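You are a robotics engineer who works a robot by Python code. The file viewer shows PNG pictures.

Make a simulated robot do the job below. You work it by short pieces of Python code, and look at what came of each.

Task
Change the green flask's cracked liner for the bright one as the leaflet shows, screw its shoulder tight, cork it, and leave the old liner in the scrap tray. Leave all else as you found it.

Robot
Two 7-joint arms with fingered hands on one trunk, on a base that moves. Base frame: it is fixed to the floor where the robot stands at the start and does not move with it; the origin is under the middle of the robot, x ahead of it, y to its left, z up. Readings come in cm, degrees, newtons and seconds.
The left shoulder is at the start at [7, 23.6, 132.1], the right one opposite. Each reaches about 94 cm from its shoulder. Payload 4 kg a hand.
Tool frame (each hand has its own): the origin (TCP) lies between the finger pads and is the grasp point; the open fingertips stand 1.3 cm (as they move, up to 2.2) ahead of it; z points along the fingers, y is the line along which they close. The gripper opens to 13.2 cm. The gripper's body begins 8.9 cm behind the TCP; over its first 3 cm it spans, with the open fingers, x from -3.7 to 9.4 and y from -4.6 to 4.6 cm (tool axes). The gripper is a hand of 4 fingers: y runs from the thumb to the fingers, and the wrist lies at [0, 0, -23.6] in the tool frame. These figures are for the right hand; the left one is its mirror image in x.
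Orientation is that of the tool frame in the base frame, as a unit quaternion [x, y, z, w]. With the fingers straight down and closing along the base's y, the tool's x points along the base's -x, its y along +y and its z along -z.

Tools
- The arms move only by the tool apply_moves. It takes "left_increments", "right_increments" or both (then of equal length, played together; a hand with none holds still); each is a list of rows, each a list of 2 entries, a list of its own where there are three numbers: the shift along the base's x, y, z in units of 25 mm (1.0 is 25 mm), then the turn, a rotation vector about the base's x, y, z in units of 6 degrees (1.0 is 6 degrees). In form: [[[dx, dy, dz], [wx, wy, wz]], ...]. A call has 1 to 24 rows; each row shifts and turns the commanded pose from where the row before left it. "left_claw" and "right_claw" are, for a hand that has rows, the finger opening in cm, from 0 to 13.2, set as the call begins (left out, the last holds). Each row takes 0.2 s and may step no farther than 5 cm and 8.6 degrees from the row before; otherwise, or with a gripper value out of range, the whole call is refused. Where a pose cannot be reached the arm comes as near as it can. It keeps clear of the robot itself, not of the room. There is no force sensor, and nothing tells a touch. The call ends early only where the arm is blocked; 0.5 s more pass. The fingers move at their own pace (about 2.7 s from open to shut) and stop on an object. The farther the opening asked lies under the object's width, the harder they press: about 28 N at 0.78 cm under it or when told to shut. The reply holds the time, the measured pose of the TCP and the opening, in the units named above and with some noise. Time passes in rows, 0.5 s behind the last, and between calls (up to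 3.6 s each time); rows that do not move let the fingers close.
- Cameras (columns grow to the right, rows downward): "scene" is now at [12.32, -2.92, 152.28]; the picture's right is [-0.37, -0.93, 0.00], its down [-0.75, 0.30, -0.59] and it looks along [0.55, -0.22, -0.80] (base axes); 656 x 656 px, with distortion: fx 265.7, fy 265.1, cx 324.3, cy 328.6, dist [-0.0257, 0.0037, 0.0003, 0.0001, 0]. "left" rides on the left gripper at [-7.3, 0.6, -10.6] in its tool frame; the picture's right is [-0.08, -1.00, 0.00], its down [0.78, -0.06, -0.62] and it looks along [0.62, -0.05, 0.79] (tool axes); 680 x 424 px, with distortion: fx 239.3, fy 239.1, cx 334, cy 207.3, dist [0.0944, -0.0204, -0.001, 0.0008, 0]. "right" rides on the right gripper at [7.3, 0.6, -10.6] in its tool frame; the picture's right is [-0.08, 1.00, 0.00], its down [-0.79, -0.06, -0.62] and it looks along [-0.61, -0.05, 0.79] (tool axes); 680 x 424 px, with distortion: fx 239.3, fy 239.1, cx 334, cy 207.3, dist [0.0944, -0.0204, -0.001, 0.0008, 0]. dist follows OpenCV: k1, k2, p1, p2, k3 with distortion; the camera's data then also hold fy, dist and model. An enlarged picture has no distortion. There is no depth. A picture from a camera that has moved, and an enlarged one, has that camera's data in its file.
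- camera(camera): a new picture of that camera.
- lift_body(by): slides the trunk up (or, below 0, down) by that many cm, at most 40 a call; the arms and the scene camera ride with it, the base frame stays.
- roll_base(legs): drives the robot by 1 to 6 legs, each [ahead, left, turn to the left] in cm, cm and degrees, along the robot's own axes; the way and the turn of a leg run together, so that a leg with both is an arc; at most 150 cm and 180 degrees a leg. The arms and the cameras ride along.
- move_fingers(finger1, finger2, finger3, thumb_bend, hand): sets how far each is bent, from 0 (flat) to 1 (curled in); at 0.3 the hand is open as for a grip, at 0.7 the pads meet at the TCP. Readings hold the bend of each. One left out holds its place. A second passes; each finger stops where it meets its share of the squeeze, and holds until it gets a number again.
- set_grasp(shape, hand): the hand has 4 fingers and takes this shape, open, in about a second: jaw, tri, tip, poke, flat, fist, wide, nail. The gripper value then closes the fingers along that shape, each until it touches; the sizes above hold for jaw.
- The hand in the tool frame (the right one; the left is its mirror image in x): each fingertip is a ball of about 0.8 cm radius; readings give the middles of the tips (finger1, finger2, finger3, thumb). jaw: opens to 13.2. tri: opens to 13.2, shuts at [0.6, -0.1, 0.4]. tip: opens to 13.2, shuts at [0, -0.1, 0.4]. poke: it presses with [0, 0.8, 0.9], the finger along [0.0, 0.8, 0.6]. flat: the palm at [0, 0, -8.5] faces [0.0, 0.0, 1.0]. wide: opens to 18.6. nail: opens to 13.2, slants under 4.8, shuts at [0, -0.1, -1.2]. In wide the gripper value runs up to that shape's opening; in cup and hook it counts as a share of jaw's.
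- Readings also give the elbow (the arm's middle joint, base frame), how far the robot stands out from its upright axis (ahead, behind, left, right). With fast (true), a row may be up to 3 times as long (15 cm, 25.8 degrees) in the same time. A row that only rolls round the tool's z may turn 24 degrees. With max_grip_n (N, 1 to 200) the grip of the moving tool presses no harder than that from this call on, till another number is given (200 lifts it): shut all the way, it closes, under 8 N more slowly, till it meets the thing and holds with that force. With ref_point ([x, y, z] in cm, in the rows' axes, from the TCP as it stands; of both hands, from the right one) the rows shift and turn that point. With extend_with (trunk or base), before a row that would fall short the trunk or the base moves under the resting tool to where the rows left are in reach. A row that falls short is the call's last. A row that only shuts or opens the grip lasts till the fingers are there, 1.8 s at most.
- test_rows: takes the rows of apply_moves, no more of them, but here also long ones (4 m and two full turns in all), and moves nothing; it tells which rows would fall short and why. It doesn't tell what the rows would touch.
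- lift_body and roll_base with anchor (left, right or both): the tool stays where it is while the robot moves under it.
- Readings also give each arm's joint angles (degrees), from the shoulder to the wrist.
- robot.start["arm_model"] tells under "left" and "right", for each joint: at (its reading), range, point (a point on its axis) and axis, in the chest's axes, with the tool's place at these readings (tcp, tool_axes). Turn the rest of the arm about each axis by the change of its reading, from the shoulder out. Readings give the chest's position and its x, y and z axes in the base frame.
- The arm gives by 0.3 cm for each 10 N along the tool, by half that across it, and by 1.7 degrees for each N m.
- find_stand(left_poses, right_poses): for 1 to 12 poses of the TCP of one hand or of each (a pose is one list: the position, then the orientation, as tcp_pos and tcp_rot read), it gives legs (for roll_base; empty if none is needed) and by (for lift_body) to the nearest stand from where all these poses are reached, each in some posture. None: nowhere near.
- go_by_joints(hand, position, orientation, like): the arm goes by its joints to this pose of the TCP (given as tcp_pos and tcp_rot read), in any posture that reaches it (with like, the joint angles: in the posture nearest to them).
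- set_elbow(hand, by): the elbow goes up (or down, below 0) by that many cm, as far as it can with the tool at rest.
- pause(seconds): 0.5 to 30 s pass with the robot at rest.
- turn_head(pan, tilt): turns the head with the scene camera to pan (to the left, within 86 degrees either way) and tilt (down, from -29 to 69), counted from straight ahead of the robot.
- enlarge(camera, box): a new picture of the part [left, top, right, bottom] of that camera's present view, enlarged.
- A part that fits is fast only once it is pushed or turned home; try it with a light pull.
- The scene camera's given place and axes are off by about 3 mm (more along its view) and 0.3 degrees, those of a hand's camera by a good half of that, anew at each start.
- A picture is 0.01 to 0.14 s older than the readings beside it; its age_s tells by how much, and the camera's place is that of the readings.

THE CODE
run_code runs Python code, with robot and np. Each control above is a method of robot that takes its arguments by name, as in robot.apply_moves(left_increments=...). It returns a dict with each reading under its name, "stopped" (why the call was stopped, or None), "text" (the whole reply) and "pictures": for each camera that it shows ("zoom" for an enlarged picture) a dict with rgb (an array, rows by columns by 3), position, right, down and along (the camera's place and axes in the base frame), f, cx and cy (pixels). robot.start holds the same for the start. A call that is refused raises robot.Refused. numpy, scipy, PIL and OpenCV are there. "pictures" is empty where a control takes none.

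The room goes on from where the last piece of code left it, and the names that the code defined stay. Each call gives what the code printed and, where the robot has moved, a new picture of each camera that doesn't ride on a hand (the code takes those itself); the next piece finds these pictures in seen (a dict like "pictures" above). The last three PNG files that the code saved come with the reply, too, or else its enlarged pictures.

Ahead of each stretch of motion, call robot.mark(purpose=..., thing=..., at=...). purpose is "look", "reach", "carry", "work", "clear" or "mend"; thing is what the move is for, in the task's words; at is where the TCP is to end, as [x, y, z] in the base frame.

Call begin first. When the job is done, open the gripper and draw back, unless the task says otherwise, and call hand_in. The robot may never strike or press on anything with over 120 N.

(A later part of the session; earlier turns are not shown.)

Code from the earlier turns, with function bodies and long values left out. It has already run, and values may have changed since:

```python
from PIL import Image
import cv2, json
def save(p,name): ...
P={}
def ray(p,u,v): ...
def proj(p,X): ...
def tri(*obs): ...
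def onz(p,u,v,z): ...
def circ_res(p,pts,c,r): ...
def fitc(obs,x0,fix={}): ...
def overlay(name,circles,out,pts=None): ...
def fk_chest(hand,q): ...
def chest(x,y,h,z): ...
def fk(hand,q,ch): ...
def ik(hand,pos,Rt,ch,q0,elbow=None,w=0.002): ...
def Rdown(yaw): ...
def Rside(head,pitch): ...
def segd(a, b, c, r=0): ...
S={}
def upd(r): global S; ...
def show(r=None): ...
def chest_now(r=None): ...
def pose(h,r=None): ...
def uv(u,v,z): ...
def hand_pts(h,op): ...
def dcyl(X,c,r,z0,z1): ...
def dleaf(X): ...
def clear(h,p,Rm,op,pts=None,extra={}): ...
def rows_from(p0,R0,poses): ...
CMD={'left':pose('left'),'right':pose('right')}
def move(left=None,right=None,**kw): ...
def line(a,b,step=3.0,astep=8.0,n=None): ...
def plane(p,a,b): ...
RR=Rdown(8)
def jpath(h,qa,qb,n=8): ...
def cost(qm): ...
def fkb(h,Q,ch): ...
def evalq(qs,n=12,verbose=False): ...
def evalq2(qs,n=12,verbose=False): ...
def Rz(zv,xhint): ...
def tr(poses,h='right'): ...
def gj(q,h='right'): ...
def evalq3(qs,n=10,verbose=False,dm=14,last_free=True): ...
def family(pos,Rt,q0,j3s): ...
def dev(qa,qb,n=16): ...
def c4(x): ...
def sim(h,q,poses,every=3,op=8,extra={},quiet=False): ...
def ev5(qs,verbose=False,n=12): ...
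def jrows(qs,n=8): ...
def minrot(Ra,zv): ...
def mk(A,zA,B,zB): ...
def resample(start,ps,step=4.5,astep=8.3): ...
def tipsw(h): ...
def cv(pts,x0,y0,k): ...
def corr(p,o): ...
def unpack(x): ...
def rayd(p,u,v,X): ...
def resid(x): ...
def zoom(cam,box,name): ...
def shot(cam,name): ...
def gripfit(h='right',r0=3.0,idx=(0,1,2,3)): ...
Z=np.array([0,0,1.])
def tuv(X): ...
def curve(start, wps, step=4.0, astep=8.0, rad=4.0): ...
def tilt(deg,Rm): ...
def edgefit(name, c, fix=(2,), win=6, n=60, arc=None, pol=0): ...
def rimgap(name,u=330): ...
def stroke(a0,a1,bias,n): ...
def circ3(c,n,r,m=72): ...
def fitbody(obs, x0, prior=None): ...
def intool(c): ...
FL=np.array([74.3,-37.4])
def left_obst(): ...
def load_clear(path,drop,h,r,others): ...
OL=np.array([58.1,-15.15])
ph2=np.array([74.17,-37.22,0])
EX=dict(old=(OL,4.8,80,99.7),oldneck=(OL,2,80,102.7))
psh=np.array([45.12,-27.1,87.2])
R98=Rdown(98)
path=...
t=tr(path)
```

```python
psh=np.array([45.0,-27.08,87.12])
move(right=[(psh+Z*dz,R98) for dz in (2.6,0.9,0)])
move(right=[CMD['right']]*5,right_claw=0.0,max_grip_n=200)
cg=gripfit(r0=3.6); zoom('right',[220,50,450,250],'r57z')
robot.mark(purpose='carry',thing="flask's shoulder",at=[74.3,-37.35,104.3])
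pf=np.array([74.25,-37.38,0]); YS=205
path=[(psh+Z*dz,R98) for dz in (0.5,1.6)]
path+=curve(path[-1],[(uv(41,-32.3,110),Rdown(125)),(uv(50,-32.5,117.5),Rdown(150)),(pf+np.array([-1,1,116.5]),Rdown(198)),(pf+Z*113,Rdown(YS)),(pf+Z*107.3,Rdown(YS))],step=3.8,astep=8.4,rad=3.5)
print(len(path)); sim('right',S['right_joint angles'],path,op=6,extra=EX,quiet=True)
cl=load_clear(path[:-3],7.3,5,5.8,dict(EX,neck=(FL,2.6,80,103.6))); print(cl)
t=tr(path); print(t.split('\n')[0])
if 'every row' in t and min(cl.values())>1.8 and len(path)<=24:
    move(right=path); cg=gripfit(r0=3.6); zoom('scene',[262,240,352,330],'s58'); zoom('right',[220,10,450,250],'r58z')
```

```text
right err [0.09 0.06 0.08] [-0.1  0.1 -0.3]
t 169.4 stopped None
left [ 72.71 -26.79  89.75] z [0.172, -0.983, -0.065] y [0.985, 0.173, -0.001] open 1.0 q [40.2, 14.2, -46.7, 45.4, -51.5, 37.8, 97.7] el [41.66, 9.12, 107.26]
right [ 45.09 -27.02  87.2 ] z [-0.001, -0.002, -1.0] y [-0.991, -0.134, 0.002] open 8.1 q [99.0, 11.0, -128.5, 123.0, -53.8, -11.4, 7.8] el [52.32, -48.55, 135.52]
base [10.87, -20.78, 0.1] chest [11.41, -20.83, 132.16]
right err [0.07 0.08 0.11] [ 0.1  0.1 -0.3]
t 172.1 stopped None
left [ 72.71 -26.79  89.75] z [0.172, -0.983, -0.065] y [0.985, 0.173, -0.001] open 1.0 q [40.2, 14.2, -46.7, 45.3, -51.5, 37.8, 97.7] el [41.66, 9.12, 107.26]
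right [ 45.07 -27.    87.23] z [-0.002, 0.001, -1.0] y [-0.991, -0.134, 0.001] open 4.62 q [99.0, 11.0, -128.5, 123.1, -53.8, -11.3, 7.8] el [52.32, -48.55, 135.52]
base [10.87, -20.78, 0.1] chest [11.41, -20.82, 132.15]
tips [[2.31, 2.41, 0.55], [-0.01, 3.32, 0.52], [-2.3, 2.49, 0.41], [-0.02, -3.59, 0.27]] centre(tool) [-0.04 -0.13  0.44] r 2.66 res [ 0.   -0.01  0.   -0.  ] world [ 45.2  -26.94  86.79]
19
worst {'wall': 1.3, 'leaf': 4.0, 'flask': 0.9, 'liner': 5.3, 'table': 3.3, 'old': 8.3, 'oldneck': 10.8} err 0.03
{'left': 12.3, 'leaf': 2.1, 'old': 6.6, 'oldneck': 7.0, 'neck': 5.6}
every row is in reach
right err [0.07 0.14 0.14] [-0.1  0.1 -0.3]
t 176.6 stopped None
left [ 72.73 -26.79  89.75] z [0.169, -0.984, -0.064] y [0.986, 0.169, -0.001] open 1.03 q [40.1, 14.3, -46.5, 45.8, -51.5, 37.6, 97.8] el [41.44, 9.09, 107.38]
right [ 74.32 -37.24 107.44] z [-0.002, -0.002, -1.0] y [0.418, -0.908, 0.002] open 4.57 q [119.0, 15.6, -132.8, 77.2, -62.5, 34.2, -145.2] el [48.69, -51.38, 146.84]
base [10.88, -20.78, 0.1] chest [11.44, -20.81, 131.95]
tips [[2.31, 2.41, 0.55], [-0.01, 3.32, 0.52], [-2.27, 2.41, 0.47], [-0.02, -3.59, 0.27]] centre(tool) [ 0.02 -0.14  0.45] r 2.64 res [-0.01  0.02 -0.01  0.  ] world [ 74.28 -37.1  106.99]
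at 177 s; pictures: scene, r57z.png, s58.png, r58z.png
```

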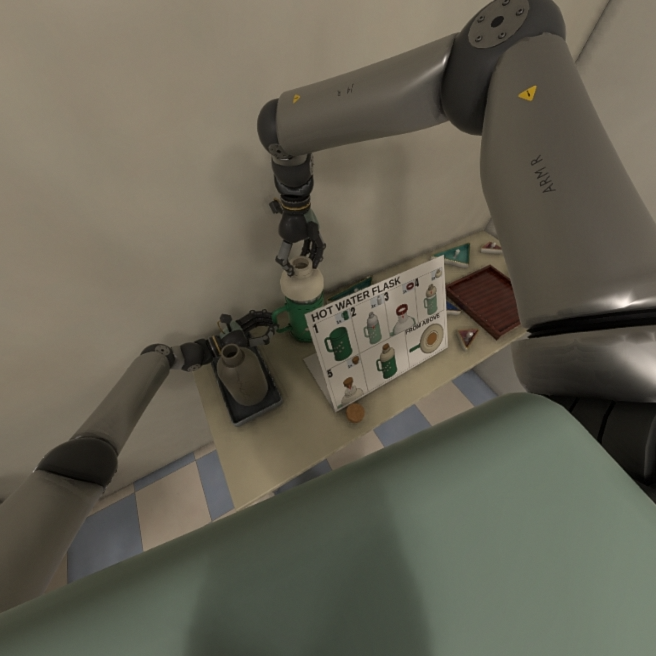

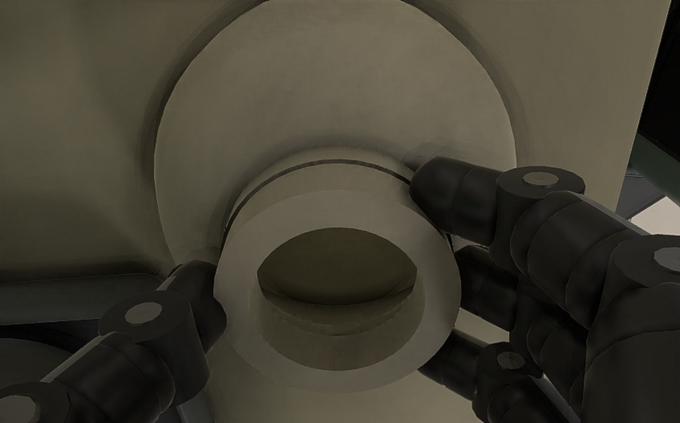

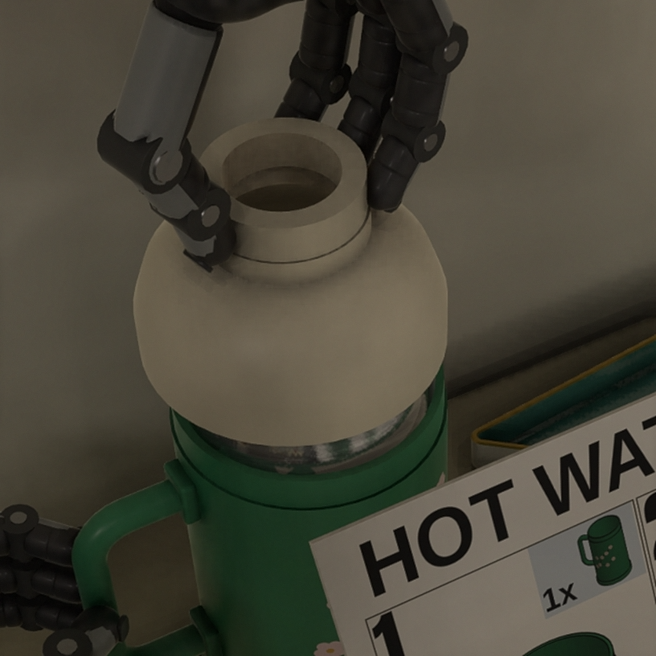

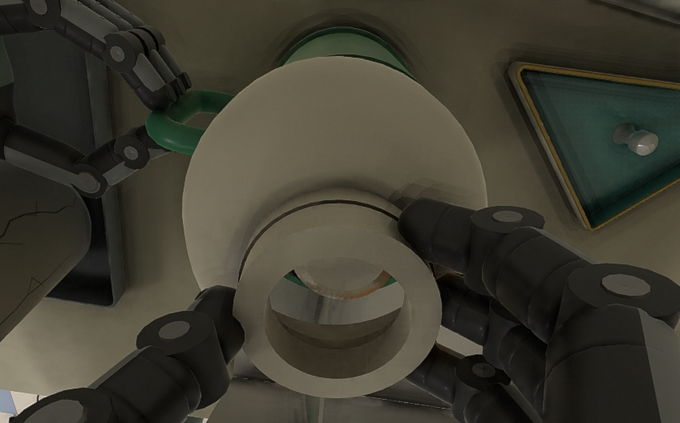

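```python
def edgepts(name,c,arc=(0,360),win=8,n=40):
    p=P[name]; g=cv2.GaussianBlur(p['rgb'].astype(np.float32),(0,0),1.0); c=np.array(c,float)
    t=np.radians(np.linspace(*arc,n,endpoint=False)); e=np.stack([np.cos(t),np.sin(t),0*t],1)
    A=proj(p,c[:3]+c[3]*e); B=proj(p,c[:3]+(c[3]+0.05)*e); N=(B-A)/np.linalg.norm(B-A,axis=1)[:,None]; pts=[]; s=np.arange(-win,win+.01,0.5)
    for a,nn in zip(A,N):
        X=(a+s[:,None]*nn).astype(np.float32)
        if X.min()<1 or X[:,0].max()>g.shape[1]-2 or X[:,1].max()>g.shape[0]-2: continue
        v=cv2.remap(g,X[:,0][None],X[:,1][None],cv2.INTER_LINEAR)[0]; m=np.linalg.norm(np.gradient(v,axis=0),axis=1); k=np.argmax(m)
        if m[k]>0.5 and 0<k<len(s)-1: pts.append(tuple(X[k]))
    return pts
# reference: shoulder screwed on (s9f)
a=edgefit('s9f',[74.27,-39.85,103.76,2.92],win=6,fix=(2,))[0]; b=edgefit('s9f',[a[0],a[1],96.0,5.77],win=10,fix=(0,1),arc=(100,230))[0]; i_=edgefit('s9f',[a[0],a[1],103.76,2.07],win=6,fix=(2,))[0]; print(a,b,i_)
ts_=edgefit('s58',[74.3,-37.15,108.0,2.92],win=12,fix=(2,)); is_=edgefit('s58',np.r_[ts_[0][:3],2.07],win=6,fix=(2,)); bs_=edgefit('s58',[74.3,-37.2,108.0-(103.76-b[2]),b[3]],win=14,fix=(2,3),arc=(95,230)); print('scene',ts_,is_,bs_)
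tr_=edgefit('r58z',[74.3,-37.15,108.0,2.07],win=14,fix=(2,)); br_=edgefit('r58z',[74.3,-37.2,108.0-(103.76-b[2]),b[3]],win=10,fix=(2,3),arc=(-5,55)); print('hand',tr_,br_)
bo_=edgefit('s58',[74.39,-37.35,96.0,5.35],win=5,fix=(2,3),arc=(95,200)); bo2=edgefit('s58',[74.39,-37.35,97.5,5.0],win=5,fix=(2,3),arc=(120,215)); ln=edgefit('r58z',[74.35,-37.35,103.6,1.98],win=10,fix=(2,3),arc=(160,250)); print('body',bo_,bo2,'liner',ln)
overlay('s58',[ts_[0],is_[0],bs_[0],bo2[0]],'o1.png'); overlay('r58z',[tr_[0],br_[0],ln[0]],'o2.png')
```

```text
[ 74.27 -39.85 103.76   2.94] [ 74.27 -39.85  96.12   5.78] [ 74.27 -39.85 103.76   2.09]
scene (array([ 74.16, -37.12, 108.  ,   2.9 ]), 51, 0.014) (array([ 74.17, -37.1 , 108.  ,   2.06]), 58, 0.017) (array([ 74.17, -37.05, 100.36,   5.78]), 58, 0.017)
hand (array([ 74.49, -37.18, 108.  ,   2.05]), 59, 0.014) (array([ 74.3 , -37.16, 100.36,   5.78]), 59, 0.003)
body (array([ 74.3 , -37.39,  96.  ,   5.35]), 56, 0.011) (array([ 74.42, -37.46,  97.5 ,   5.  ]), 57, 0.002) liner (array([ 74.58, -37.42, 103.6 ,   1.98]), 59, 0.002)
at 177 s; pictures: o1.png, o2.png
```

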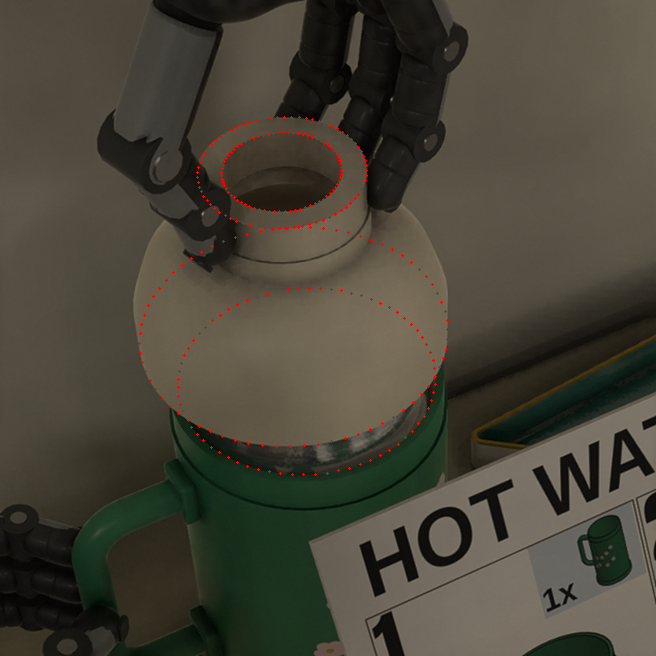

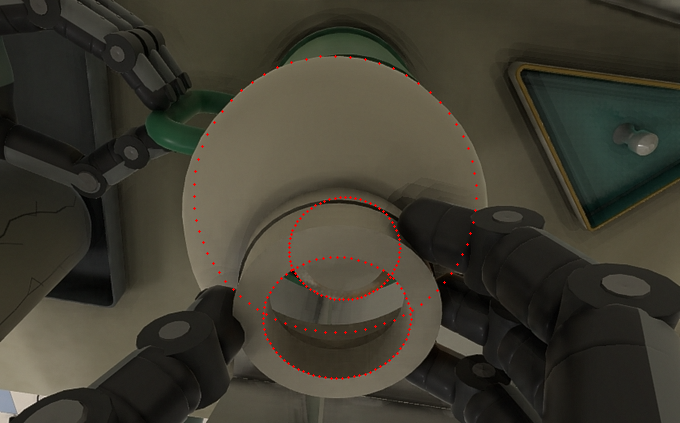

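```python
pf=np.array([74.35,-37.68,0]); RS=Rdown(YS)
move(right=[(pf+Z*z,RS) for z in (106.7,106.1,105.6,105.15,104.8,104.5,104.25)])
cg=gripfit(r0=3.6); zoom('scene',[262,245,352,335],'s59'); zoom('right',[220,50,450,250],'r59z'); zoom('left',[230,0,470,130],'l59z'); print(rimgap('l59z'))
```

```text
right err [0.16 0.01 0.37] [-0.2 -0.  -0.2]
t 178.3 stopped None
left [ 72.71 -26.78  89.74] z [0.168, -0.984, -0.065] y [0.986, 0.169, -0.001] open 1.03 q [40.1, 14.3, -46.5, 45.7, -51.5, 37.6, 97.8] el [41.44, 9.09, 107.38]
right [ 74.51 -37.67 104.62] z [0.001, -0.004, -1.0] y [0.42, -0.908, 0.004] open 4.57 q [116.0, 15.9, -133.3, 76.7, -60.4, 31.9, -144.9] el [49.47, -51.46, 145.2]
base [10.88, -20.78, 0.1] chest [11.42, -20.82, 131.96]
tips [[2.31, 2.41, 0.55], [-0.01, 3.32, 0.52], [-2.27, 2.41, 0.47], [-0.02, -3.59, 0.27]] centre(tool) [ 0.02 -0.14  0.45] r 2.64 res [-0.01  0.02 -0.01  0.  ] world [ 74.47 -37.53 104.17]
30.0
at 178 s; pictures: scene, s59.png, r59z.png, l59z.png
```

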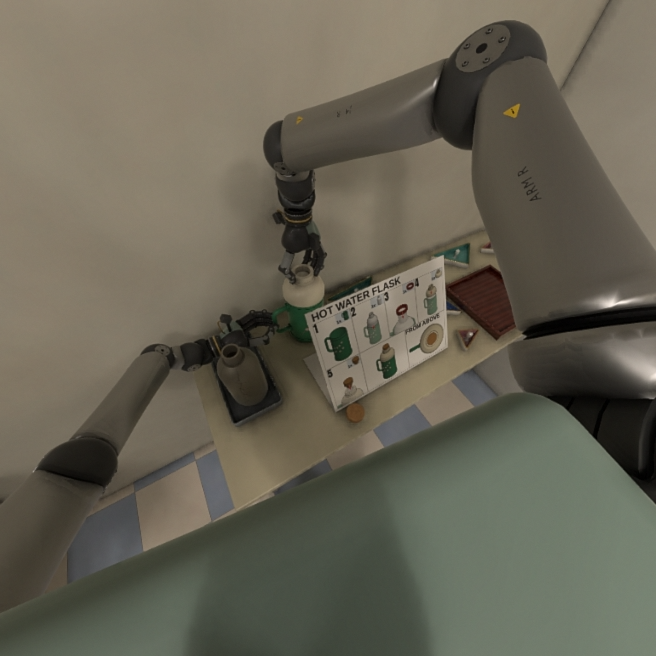

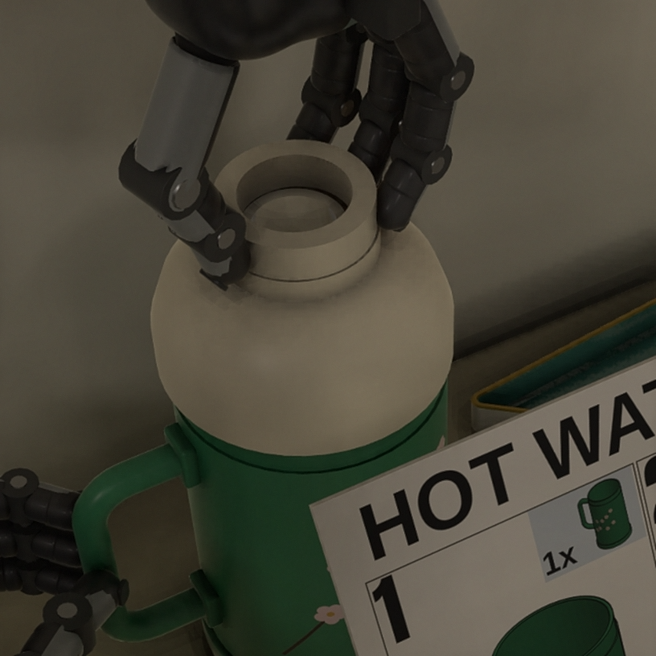

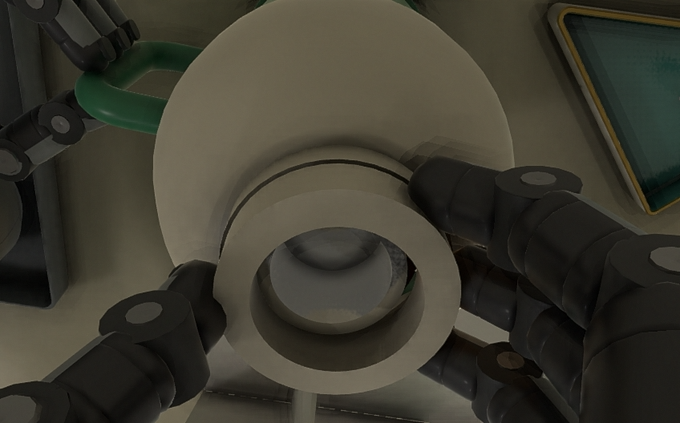

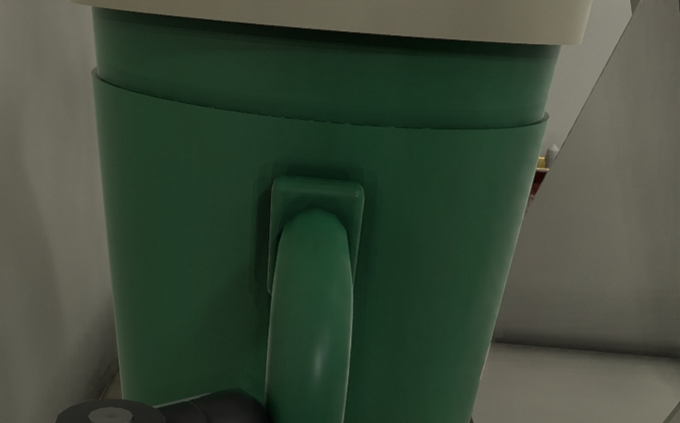

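```python
def rimz(name,v,axis,r=5.78,u=330):
    o,d=ray(name,u,v); w=o[:2]-np.array(axis); a=d[:2]@d[:2]; b=w@d[:2]; c=w@w-r*r; s=(-b-np.sqrt(b*b-a*c))/a; return (o+s*d)[2]
def stepv(name,u=330):
    a=cv2.GaussianBlur(P[name]['rgb'].astype(np.float32),(0,0),1.0)[:,u-6:u+6].mean(1).sum(1); return 105+int(np.argmin(a[105:135]-0.5*(a[100:130]+a[110:140])))
for n,ax in [('l13z',(74.3,-39.9)),('l15z',(74.3,-39.9)),('l20z',(74.3,-39.9)),('l22z',(74.3,-39.9)),('l23z',(74.3,-39.9)),('l59z',(74.42,-37.45))]:
    print(n,rimgap(n),round(rimz(n,rimgap(n),ax),2),'step',stepv(n),round(rimz(n,stepv(n),ax,5.6),2))
print('body top',rimz('l47z',18,(74.42,-37.45),5.35))
print(edgefit('s59',[74.42,-37.45,105.0,2.08],win=14,fix=(0,1)),edgefit('s59',[74.42,-37.45,97.3,5.78],win=14,fix=(0,1,3),arc=(100,230)),edgefit('s59',[74.42,-37.45,97.3,5.78],win=14,fix=(2,3),arc=(100,230)))
```

```text
l13z 123.3 95.88 step 126 95.82
l15z 101.2 96.29 step 105 96.21
l20z 75.0 96.75 step 120 96.11
l22z 64.9 96.79 step 120 96.02
l23z 58.3 96.92 step 121 96.05
l59z 30.0 97.26 step 120 95.97
body top 97.40362996289525
(array([ 74.42, -37.45, 105.07,   2.07]), 58, 0.016) (array([ 74.42, -37.45,  97.39,   5.78]), 60, 0.001) (array([ 74.5 , -37.44,  97.3 ,   5.78]), 60, 0.009)
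at 178 s; pictures: none, as the robot has not moved
```

```python
AXc=np.array([74.32,-37.53,0])
def scr(yaw,z,cg):
    Rm=Rdown(yaw); o=Rm@np.array([cg[0],cg[1],0]); return (AXc-o+Z*z,Rm)
robot.mark(purpose='work',thing="flask's shoulder (screw on)",at=[74.3,-37.5,103.2])
move(right=[scr(YS-a,104.25-0.0015*a,cg) for a in (6,15,27,42,58,74,90,105)])
cg2=gripfit(r0=3.6); print(S['left_fingertips']); zoom('scene',[262,245,352,335],'s60'); zoom('left',[230,0,470,130],'l60z'); g_=rimgap('l60z'); print(g_,rimz('l60z',g_,(74.42,-37.45)))
```

```text
right err [0.12 0.08 0.03] [-0.3  0.4  0.1]
t 180.3 stopped None
left [ 72.75 -26.79  89.74] z [0.17, -0.983, -0.063] y [0.985, 0.171, -0.002] open 1.03 q [39.8, 14.6, -45.9, 46.8, -51.7, 36.9, 98.2] el [41.49, 9.01, 106.79]
right [ 74.29 -37.46 104.12] z [-0.007, -0.005, -1.0] y [-0.984, -0.176, 0.007] open 4.57 q [109.4, 19.3, -119.8, 73.3, -73.2, 24.0, -47.2] el [50.4, -53.13, 141.45]
base [10.88, -20.78, 0.1] chest [11.46, -20.74, 131.74]
tips [[2.31, 2.41, 0.55], [-0.01, 3.32, 0.52], [-2.27, 2.41, 0.47], [-0.02, -3.59, 0.27]] centre(tool) [ 0.02 -0.14  0.45] r 2.64 res [-0.01  0.02 -0.01  0.  ] world [ 74.43 -37.46 103.67]
[[-2.35, 1.3, 0.43], [0.04, 1.32, 0.44], [2.24, 1.3, 0.41], [0.07, -1.2, 0.29]]
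61.1 96.8362589173803
at 180 s; pictures: scene, s60.png, l60z.png
```

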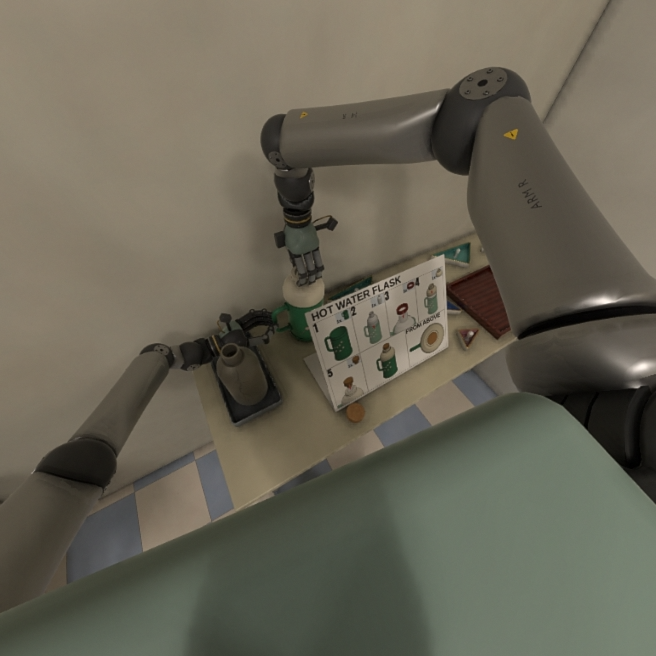

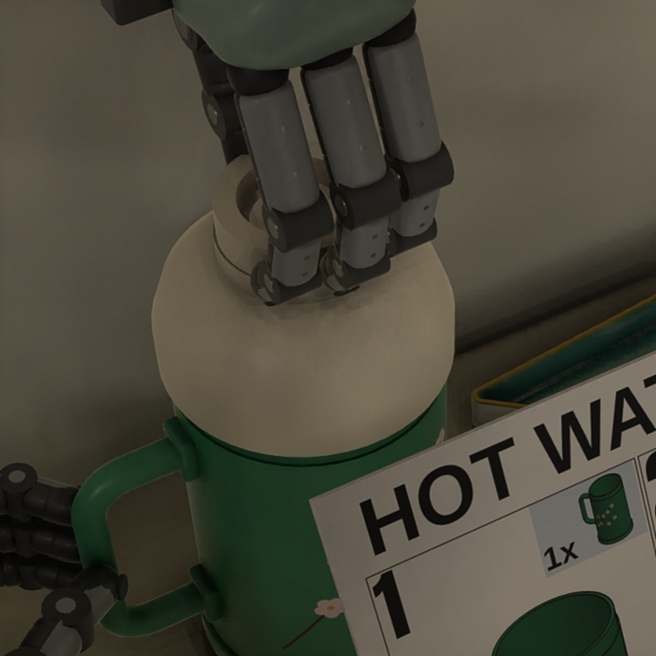

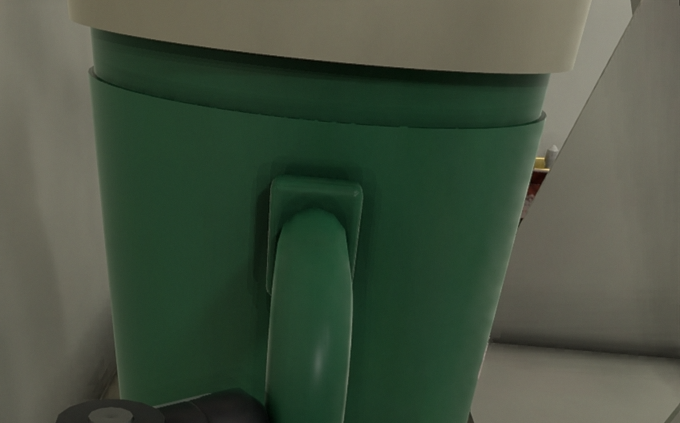

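```python
z0=104.02
move(right=[scr(100-a,z0-0.00115*a,cg) for a in np.linspace(0,208,14)[1:]])
zoom('left',[230,0,470,130],'l61z'); g_=rimgap('l61z'); print(g_,rimz('l61z',g_,(74.42,-37.45))); gripfit(r0=3.6); print(S['left_fingertips'])
```

```text
right err [0.13 0.01 0.02] [ 0.1  0.1 -0.1]
t 183.2 stopped None
left [ 72.72 -26.8   89.74] z [0.172, -0.983, -0.065] y [0.985, 0.173, -0.001] open 0.95 q [40.0, 14.4, -46.3, 46.0, -51.6, 37.4, 97.9] el [41.2, 9.28, 107.16]
right [ 74.58 -37.58 103.8 ] z [-0.001, 0.002, -1.0] y [0.95, -0.311, -0.002] open 4.57 q [105.9, 20.5, -114.2, 71.3, -77.0, 19.8, 158.3] el [50.47, -53.68, 140.21]
base [10.87, -20.78, 0.1] chest [11.44, -20.83, 131.89]
77.9 96.60704649104144
tips [[2.31, 2.41, 0.55], [0.02, 3.17, 0.47], [-2.27, 2.41, 0.47], [-0.02, -3.59, 0.27]] centre(tool) [ 0.02 -0.18  0.44] r 2.62 res [ 0.04 -0.07  0.04 -0.01] world [ 74.41 -37.5  103.36]
[[-2.35, 1.3, 0.43], [-0.04, 1.27, 0.61], [2.24, 1.3, 0.41], [0.07, -1.2, 0.29]]
at 183 s; pictures: scene, l61z.png
```

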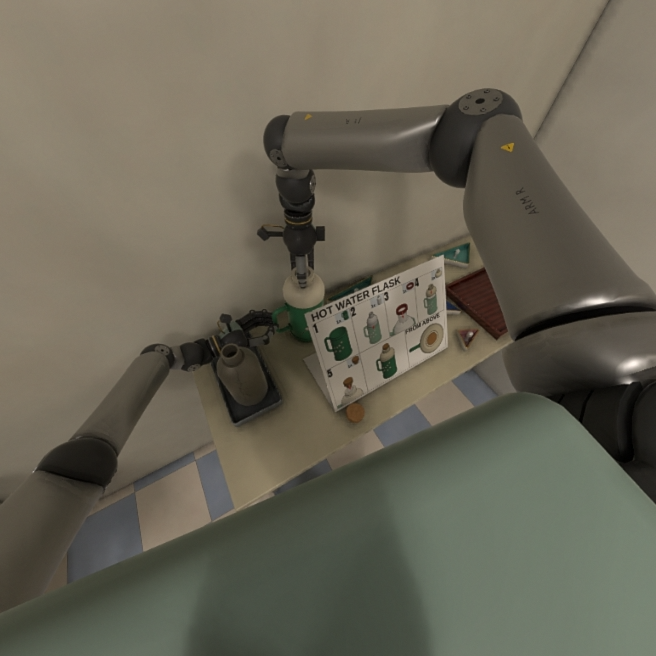

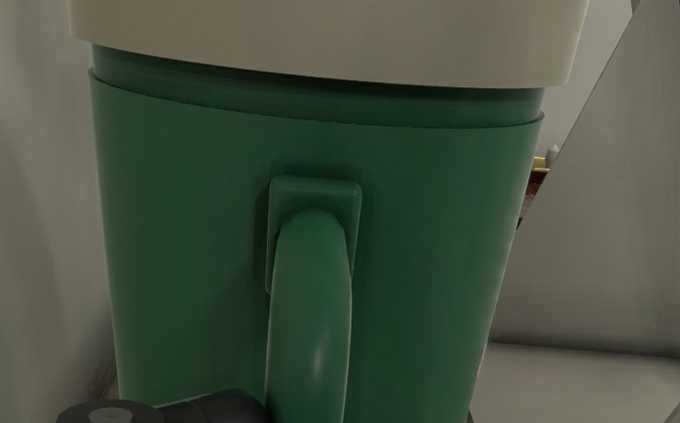

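```python
def regrip(yaw0,yaw1,z):
    a=CMD['right']; n=int(np.ceil(abs(yaw1-yaw0)/23))
    move(right=[a]*3+[scr(y,z,(0,-0.1)) for y in np.linspace(yaw0,yaw1,n+1)[1:]],right_claw=7.6)
    move(right=[CMD['right']]*3,right_claw=0.0,max_grip_n=200)
    return gripfit(r0=3.6)
cg=regrip(-108,212,103.8)
if np.hypot(cg[0],cg[1])<0.35:
    move(right=[scr(212-a,103.8-0.00115*a,(cg[0]*0.6,-0.12)) for a in np.linspace(0,320,20)[1:]])
    zoom('left',[230,0,470,130],'l62z'); g_=rimgap('l62z'); print(g_,rimz('l62z',g_,(74.42,-37.45))); gripfit(r0=3.6); print(S['left_fingertips'])
```

```text
right err [0.06 0.05 0.  ] [0.2 0.2 0.2]
t 188.9 stopped None
left [ 72.72 -26.81  89.75] z [0.169, -0.984, -0.064] y [0.986, 0.169, -0.001] open 0.96 q [40.0, 14.6, -46.8, 46.3, -50.9, 37.7, 98.4] el [41.67, 9.23, 107.18]
right [ 74.43 -37.56 103.8 ] z [-0.003, 0.003, -1.0] y [0.532, -0.847, -0.004] open 7.66 q [114.5, 16.7, -131.4, 76.3, -61.8, 30.6, -153.2] el [49.5, -51.76, 144.22]
base [10.87, -20.78, 0.1] chest [11.47, -20.8, 131.89]
right err [ 0.13 -0.16  0.05] [0.3 0.2 0. ]
t 190.8 stopped None
left [ 72.72 -26.8   89.75] z [0.169, -0.984, -0.064] y [0.986, 0.169, -0.001] open 0.96 q [40.0, 14.6, -46.8, 46.3, -51.0, 37.7, 98.4] el [41.67, 9.23, 107.18]
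right [ 74.5  -37.77 103.85] z [-0.004, 0.005, -1.0] y [0.531, -0.848, -0.006] open 4.93 q [114.6, 16.8, -131.5, 76.3, -61.8, 30.6, -153.3] el [49.5, -51.76, 144.22]
base [10.88, -20.78, 0.1] chest [11.48, -20.82, 131.89]
tips [[2.32, 2.69, 0.47], [-0.03, 3.61, 0.5], [-2.41, 2.66, 0.58], [-0.02, -3.82, 0.33]] centre(tool) [-0.03 -0.12  0.47] r 2.89 res [-0.03  0.04 -0.03  0.01] world [ 74.41 -37.68 103.38]
right err [ 0.12 -0.05  0.05] [-0.2  0.   0. ]
t 195.0 stopped None
left [ 72.72 -26.79  89.74] z [0.17, -0.983, -0.063] y [0.985, 0.171, -0.002] open 0.95 q [40.3, 14.5, -47.8, 45.6, -50.4, 38.6, 98.5] el [41.39, 9.28, 107.87]
right [ 74.56 -37.6  103.48] z [-0.0, -0.003, -1.0] y [0.951, -0.309, 0.0] open 4.67 q [106.5, 19.9, -116.7, 72.0, -74.9, 20.9, 159.4] el [50.57, -53.08, 140.54]
base [10.87, -20.78, 0.1] chest [11.51, -20.94, 132.2]
100.3 96.27962431633712
tips [[2.31, 2.55, 0.5], [-0.03, 3.54, 0.5], [-2.34, 2.51, 0.46], [0.05, -3.43, 0.3]] centre(tool) [0.01 0.03 0.44] r 2.65 res [-0.04  0.06 -0.04  0.01] world [ 74.59 -37.6  103.04]
[[-2.35, 1.3, 0.43], [-0.03, 1.3, 0.45], [2.27, 1.18, 0.34], [0.07, -1.2, 0.29]]
at 195 s; pictures: scene, l62z.png
```

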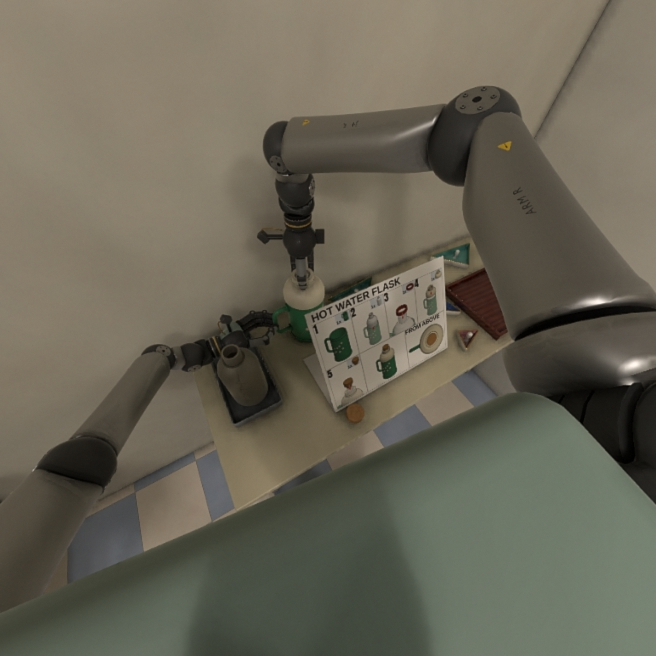

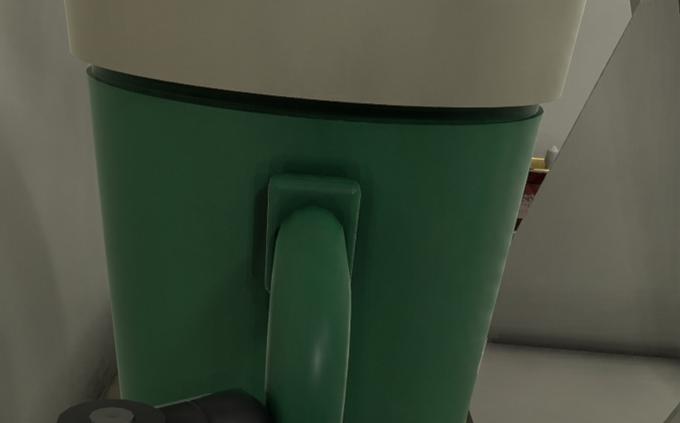

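```python
def mountv(name):
    a=cv2.GaussianBlur(P[name]['rgb'].astype(np.float32),(0,0),1.0)[:,295:345].mean(1).sum(1); d=np.gradient(a); return 165+int(np.argmax(d[165:195]))
print([(n,mountv(n),rimgap(n)) for n in ('l12z','l13z','l14z','l15z','l62z')])
cg=regrip(-108,212,103.43)
if np.hypot(cg[0],cg[1])<0.35:
    move(right=[scr(212-a,103.43-0.00115*a,(cg[0]*0.6,-0.08)) for a in np.linspace(0,210,13)[1:]])
    zoom('left',[230,0,470,130],'l63z'); g_=rimgap('l63z'); print(g_,mountv('l63z'),rimz('l63z',g_,(74.42,-37.5))); gripfit(r0=3.6); print(S['left_fingertips'])
```

```text
[('l12z', 181, 123.2), ('l13z', 181, 123.3), ('l14z', 181, 119.0), ('l15z', 182, 101.2), ('l62z', 177, 100.3)]
right err [0.18 0.08 0.15] [0.2 0.1 0.3]
t 199.9 stopped None
left [ 72.72 -26.8   89.75] z [0.175, -0.983, -0.062] y [0.985, 0.175, -0.001] open 0.82 q [40.2, 14.6, -47.6, 45.9, -50.4, 38.3, 98.6] el [41.33, 9.52, 107.43]
right [ 74.55 -37.53 103.58] z [-0.001, 0.004, -1.0] y [0.534, -0.846, -0.004] open 7.72 q [114.8, 16.2, -132.9, 76.7, -60.0, 30.9, -152.3] el [49.74, -51.43, 144.65]
base [10.87, -20.78, 0.1] chest [11.47, -20.81, 132.06]
right err [0.13 0.06 0.12] [ 0.1  0.  -0.1]
t 202.0 stopped None
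left [ 72.7  -26.82  89.76] z [0.169, -0.984, -0.064] y [0.986, 0.169, -0.001] open 0.71 q [40.2, 14.5, -47.6, 45.9, -50.4, 38.3, 98.6] el [41.4, 9.31, 107.31]
right [ 74.5  -37.55 103.55] z [-0.001, 0.002, -1.0] y [0.529, -0.849, -0.002] open 4.66 q [114.8, 16.3, -132.9, 76.9, -60.1, 30.7, -151.9] el [49.74, -51.43, 144.65]
base [10.87, -20.78, 0.1] chest [11.47, -20.8, 132.06]
tips [[2.31, 2.75, 0.48], [-0.07, 3.67, 0.46], [-2.29, 2.77, 0.57], [0.01, -3.09, 0.31]] centre(tool) [-0.    0.29  0.45] r 2.58 res [-0.  0. -0.  0.] world [ 74.65 -37.79 103.09]
right err [ 0.03 -0.12  0.17] [-0.6 -0.  -0.2]
t 204.9 stopped None
left [ 72.64 -26.63  89.62] z [0.17, -0.983, -0.063] y [0.985, 0.171, -0.002] open 0.72 q [39.9, 14.9, -46.7, 46.8, -50.8, 37.5, 98.8] el [41.28, 9.45, 106.87]
right [ 74.35 -37.57 103.36] z [0.0, -0.01, -1.0] y [-0.032, 0.999, -0.01] open 4.6 q [108.7, 19.3, -120.2, 73.4, -72.3, 23.1, 51.5] el [50.49, -53.02, 140.9]
base [10.87, -20.78, 0.1] chest [11.4, -20.88, 131.7]
112.7 173 96.00094418095155
tips [[2.31, 2.75, 0.48], [-0.07, 3.67, 0.46], [-2.29, 2.77, 0.57], [0.01, -3.09, 0.31]] centre(tool) [-0.    0.29  0.45] r 2.58 res [-0.  0. -0.  0.] world [ 74.34 -37.29 102.9 ]
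[[-2.33, 1.32, 0.57], [-0.03, 1.3, 0.45], [2.28, 1.17, 0.47], [0.04, -1.05, 0.27]]
at 205 s; pictures: scene, l63z.png
```

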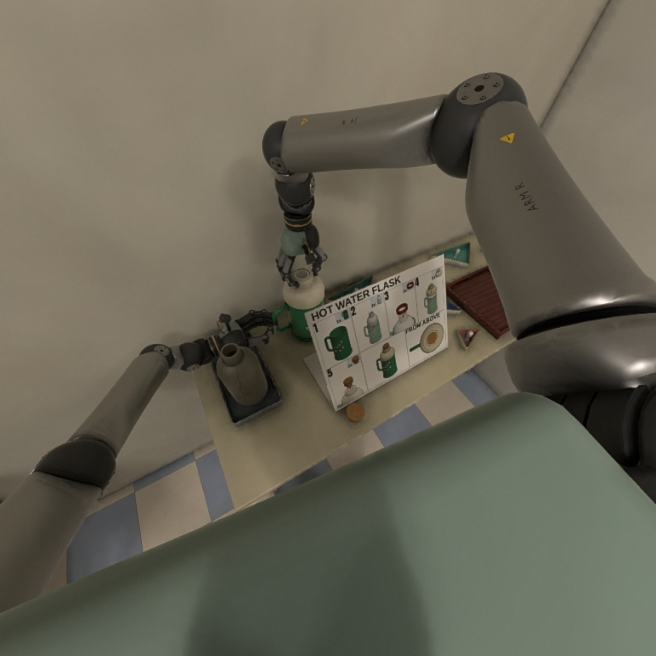

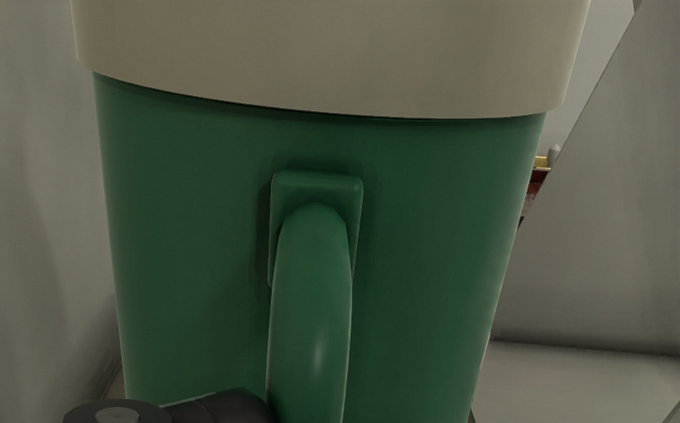

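```python
cgx=(0.0,0.15); yaw=2.0; zt=103.17
def tstep(d,n):
    global yaw,zt
    ps=[scr(yaw-d*k/n,zt-0.00115*d*k/n*0.6,cgx) for k in range(1,n+1)]; yaw-=d; zt-=0.00115*d*0.6
    move(right=ps); zoom('left',[230,0,470,130],'l64z'); print('yaw',yaw,'rim',rimgap('l64z'),'mount',mountv('l64z'),S['left_fingertips'],S['right_fingertips'])
move(left=[CMD['left']],left_claw=0.0,max_grip_n=200)
zoom('right',[220,50,450,250],'r63z')
tstep(48,6); zoom('right',[220,50,450,250],'r64z')
```

```text
left err [-0.08  0.28  0.11] [-0.4  0.  -0.2]
t 205.4 stopped None
left [ 72.65 -26.66  89.63] z [0.17, -0.983, -0.063] y [0.985, 0.171, -0.002] open 0.74 q [39.9, 14.9, -46.7, 46.8, -50.8, 37.5, 98.7] el [41.28, 9.45, 106.87]
right [ 74.35 -37.61 103.35] z [0.0, -0.008, -1.0] y [-0.032, 0.999, -0.008] open 4.6 q [108.7, 19.4, -120.2, 73.4, -72.2, 23.0, 51.5] el [50.39, -53.01, 141.13]
base [10.87, -20.78, 0.1] chest [11.41, -20.92, 131.72]
right err [-0.08 -0.17  0.19] [-0.2 -0.2  0.1]
t 207.0 stopped None
left [ 72.65 -26.85  89.65] z [0.171, -0.983, -0.066] y [0.985, 0.171, -0.0] open 0.75 q [39.9, 14.8, -46.7, 46.8, -50.8, 37.5, 98.7] el [41.45, 9.51, 107.08]
right [ 74.13 -37.8  103.33] z [0.003, -0.003, -1.0] y [0.718, 0.696, -0.0] open 4.6 q [107.9, 20.3, -118.6, 73.9, -73.2, 21.7, 98.8] el [50.49, -53.99, 141.01]
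base [10.87, -20.78, 0.1] chest [11.45, -20.93, 131.73]
yaw -46.0 rim 119.0 mount 176 [[-2.33, 1.32, 0.57], [-0.03, 1.3, 0.45], [2.28, 1.17, 0.47], [0.04, -1.05, 0.27]] [[2.31, 2.75, 0.48], [-0.07, 3.67, 0.46], [-2.29, 2.77, 0.57], [0.01, -3.09, 0.31]]
at 207 s; pictures: scene, r63z.png, l64z.png, r64z.png
```

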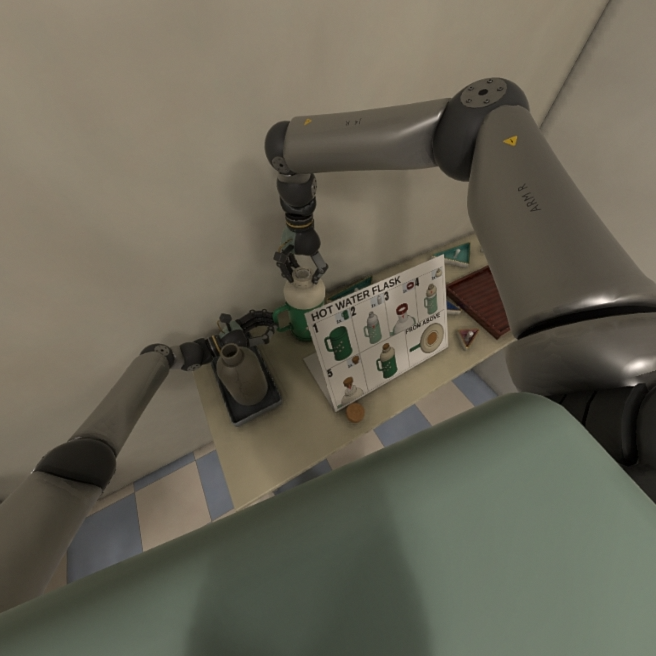

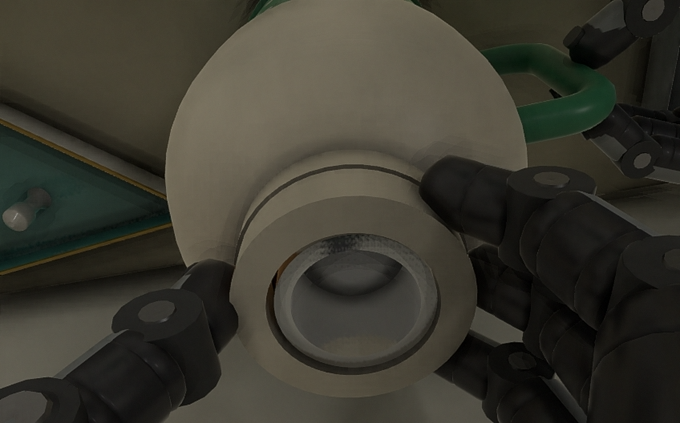

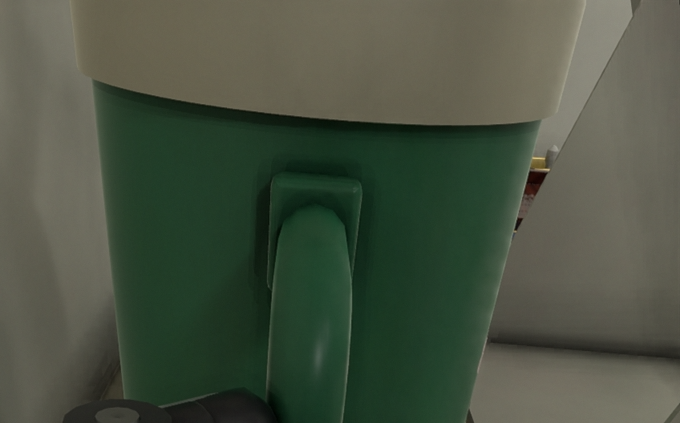

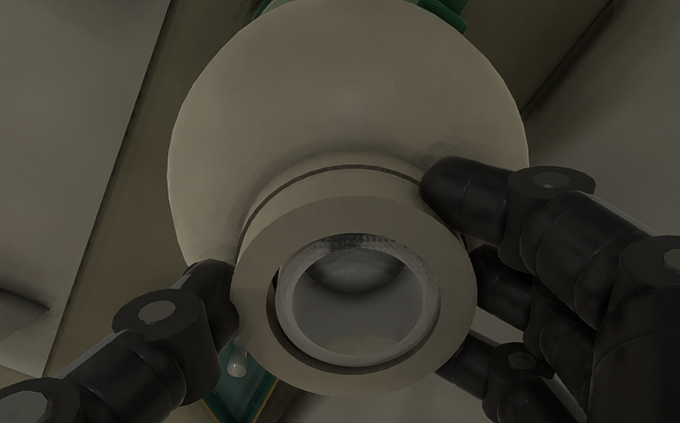

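```python
tstep(15,3); zoom('right',[220,50,450,250],'r65z')
```

```text
right err [ 0.03 -0.16 -0.02] [-0.2 -0.3 -0.1]
t 208.0 stopped None
left [ 72.61 -26.85  89.65] z [0.171, -0.983, -0.062] y [0.985, 0.171, -0.001] open 0.75 q [40.3, 14.4, -47.5, 45.4, -50.7, 38.4, 98.3] el [41.55, 9.61, 107.63]
right [ 74.22 -37.76 103.11] z [0.005, -0.003, -1.0] y [0.875, 0.484, 0.003] open 4.58 q [107.6, 20.4, -118.7, 74.2, -72.6, 21.3, 114.3] el [50.53, -53.8, 141.0]
base [10.87, -20.78, 0.1] chest [11.51, -20.8, 132.11]
yaw -61.0 rim 120.2 mount 176 [[-2.33, 1.32, 0.57], [-0.03, 1.3, 0.45], [2.28, 1.17, 0.47], [0.04, -1.05, 0.27]] [[2.31, 2.75, 0.48], [-0.07, 3.67, 0.46], [-2.29, 2.77, 0.57], [0.01, -3.09, 0.31]]
at 208 s; pictures: scene, l64z.png, r65z.png
```

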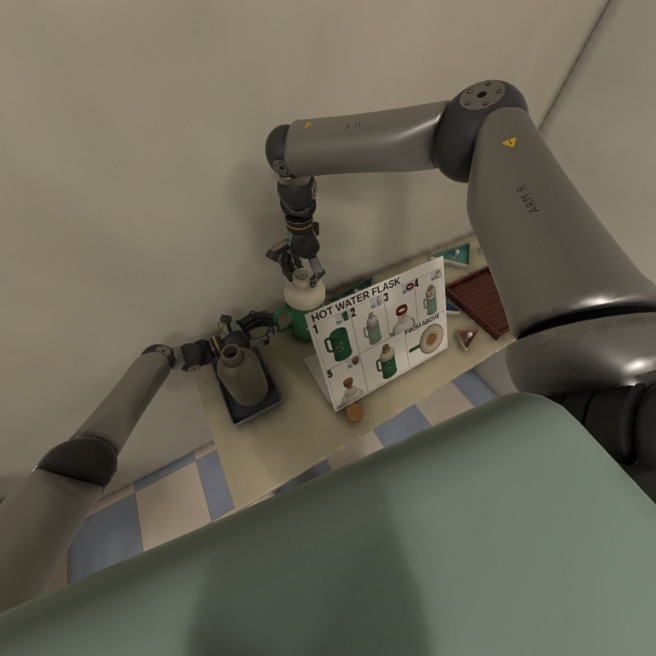

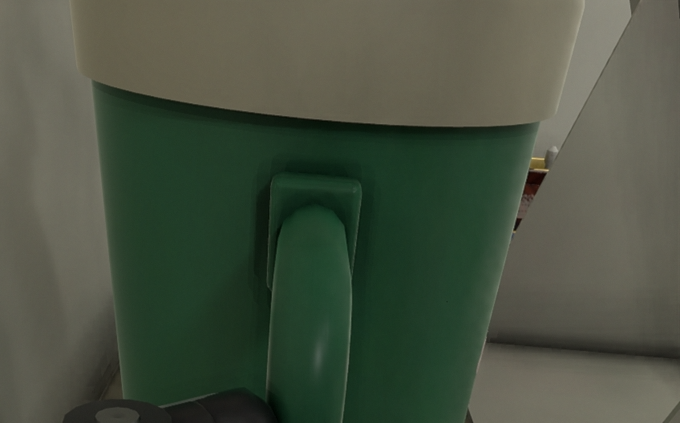

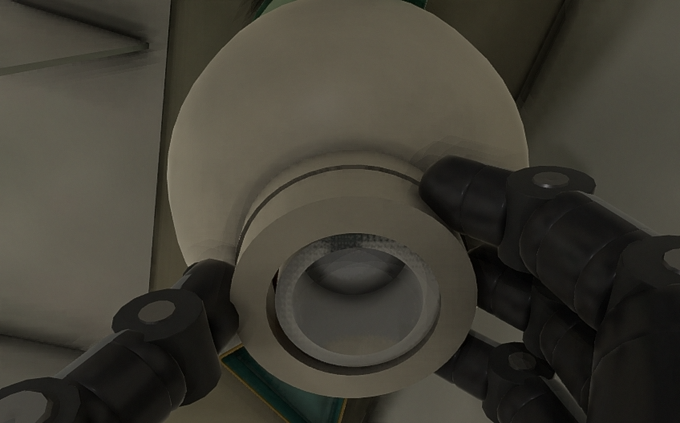

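```python
tstep(18,4); zoom('right',[220,50,450,250],'r66z')
```

```text
right err [-0.04 -0.07  0.19] [-0.1 -0.2  0.3]
t 209.1 stopped None
left [ 72.87 -26.72  89.75] z [0.174, -0.983, -0.063] y [0.985, 0.174, -0.001] open 0.75 q [40.3, 14.5, -47.4, 45.5, -50.7, 38.3, 98.3] el [41.55, 9.61, 107.63]
right [ 74.13 -37.63 103.3 ] z [0.004, -0.001, -1.0] y [0.981, 0.196, 0.004] open 4.57 q [107.7, 20.3, -118.8, 74.3, -72.5, 21.5, 132.1] el [50.53, -53.8, 141.0]
base [10.87, -20.78, 0.1] chest [11.54, -20.78, 132.08]
yaw -79.0 rim 121.3 mount 176 [[-2.33, 1.32, 0.57], [-0.03, 1.3, 0.45], [2.28, 1.17, 0.47], [0.06, -0.93, 0.33]] [[2.27, 2.61, 0.58], [-0.07, 3.67, 0.46], [-2.29, 2.77, 0.57], [0.01, -3.09, 0.31]]
at 209 s; pictures: scene, l64z.png, r66z.png
```

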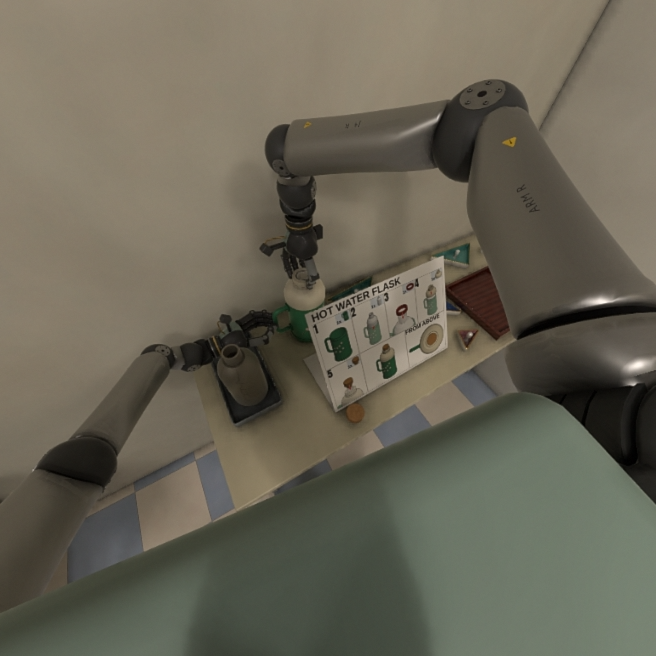

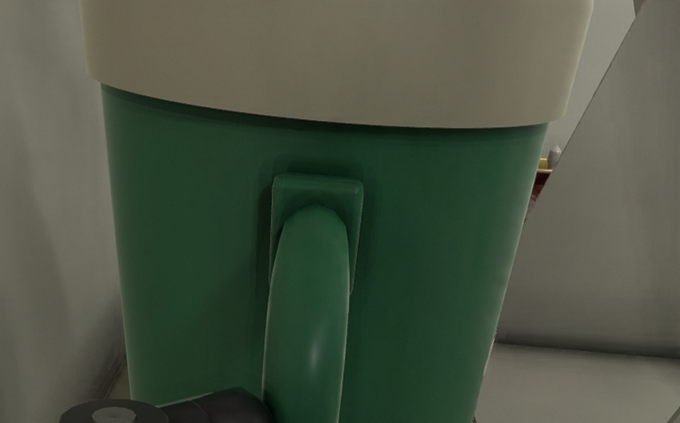

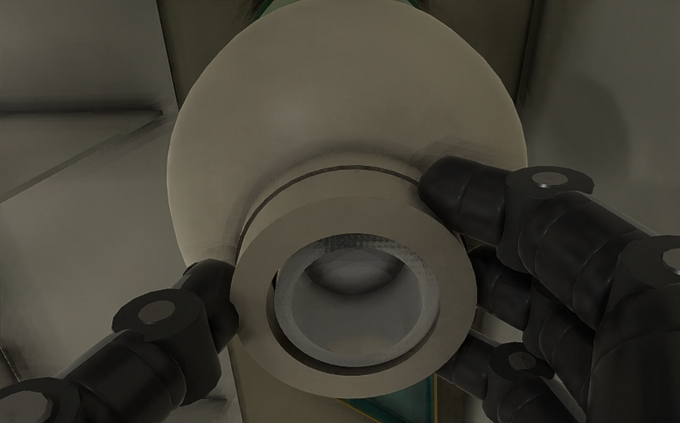

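```python
P['l64a']=P['l64z']; tstep(10,4); zoom('right',[220,50,450,250],'r67z'); zoom('scene',[250,255,350,355],'s67')
```

```text
right err [-0.08 -0.09  0.18] [-0.2 -0.1  0.8]
t 210.2 stopped None
left [ 72.76 -26.54  89.86] z [0.173, -0.983, -0.064] y [0.985, 0.173, -0.0] open 0.74 q [40.3, 14.5, -47.3, 45.5, -50.6, 38.3, 98.3] el [41.55, 9.61, 107.63]
right [ 74.09 -37.62 103.29] z [0.001, -0.004, -1.0] y [1.0, 0.031, 0.001] open 4.58 q [106.6, 20.5, -116.8, 73.4, -74.3, 20.5, 140.6] el [50.29, -53.69, 140.39]
base [10.88, -20.78, 0.1] chest [11.53, -20.79, 132.08]
yaw -89.0 rim 123.1 mount 177 [[-2.29, 1.38, 0.48], [0.0, 1.28, 0.54], [2.32, 1.32, 0.51], [0.06, -0.93, 0.33]] [[2.27, 2.61, 0.58], [-0.05, 3.61, 0.43], [-2.29, 2.77, 0.57], [0.08, -3.31, 0.3]]
at 210 s; pictures: scene, l64z.png, r67z.png, s67.png
```

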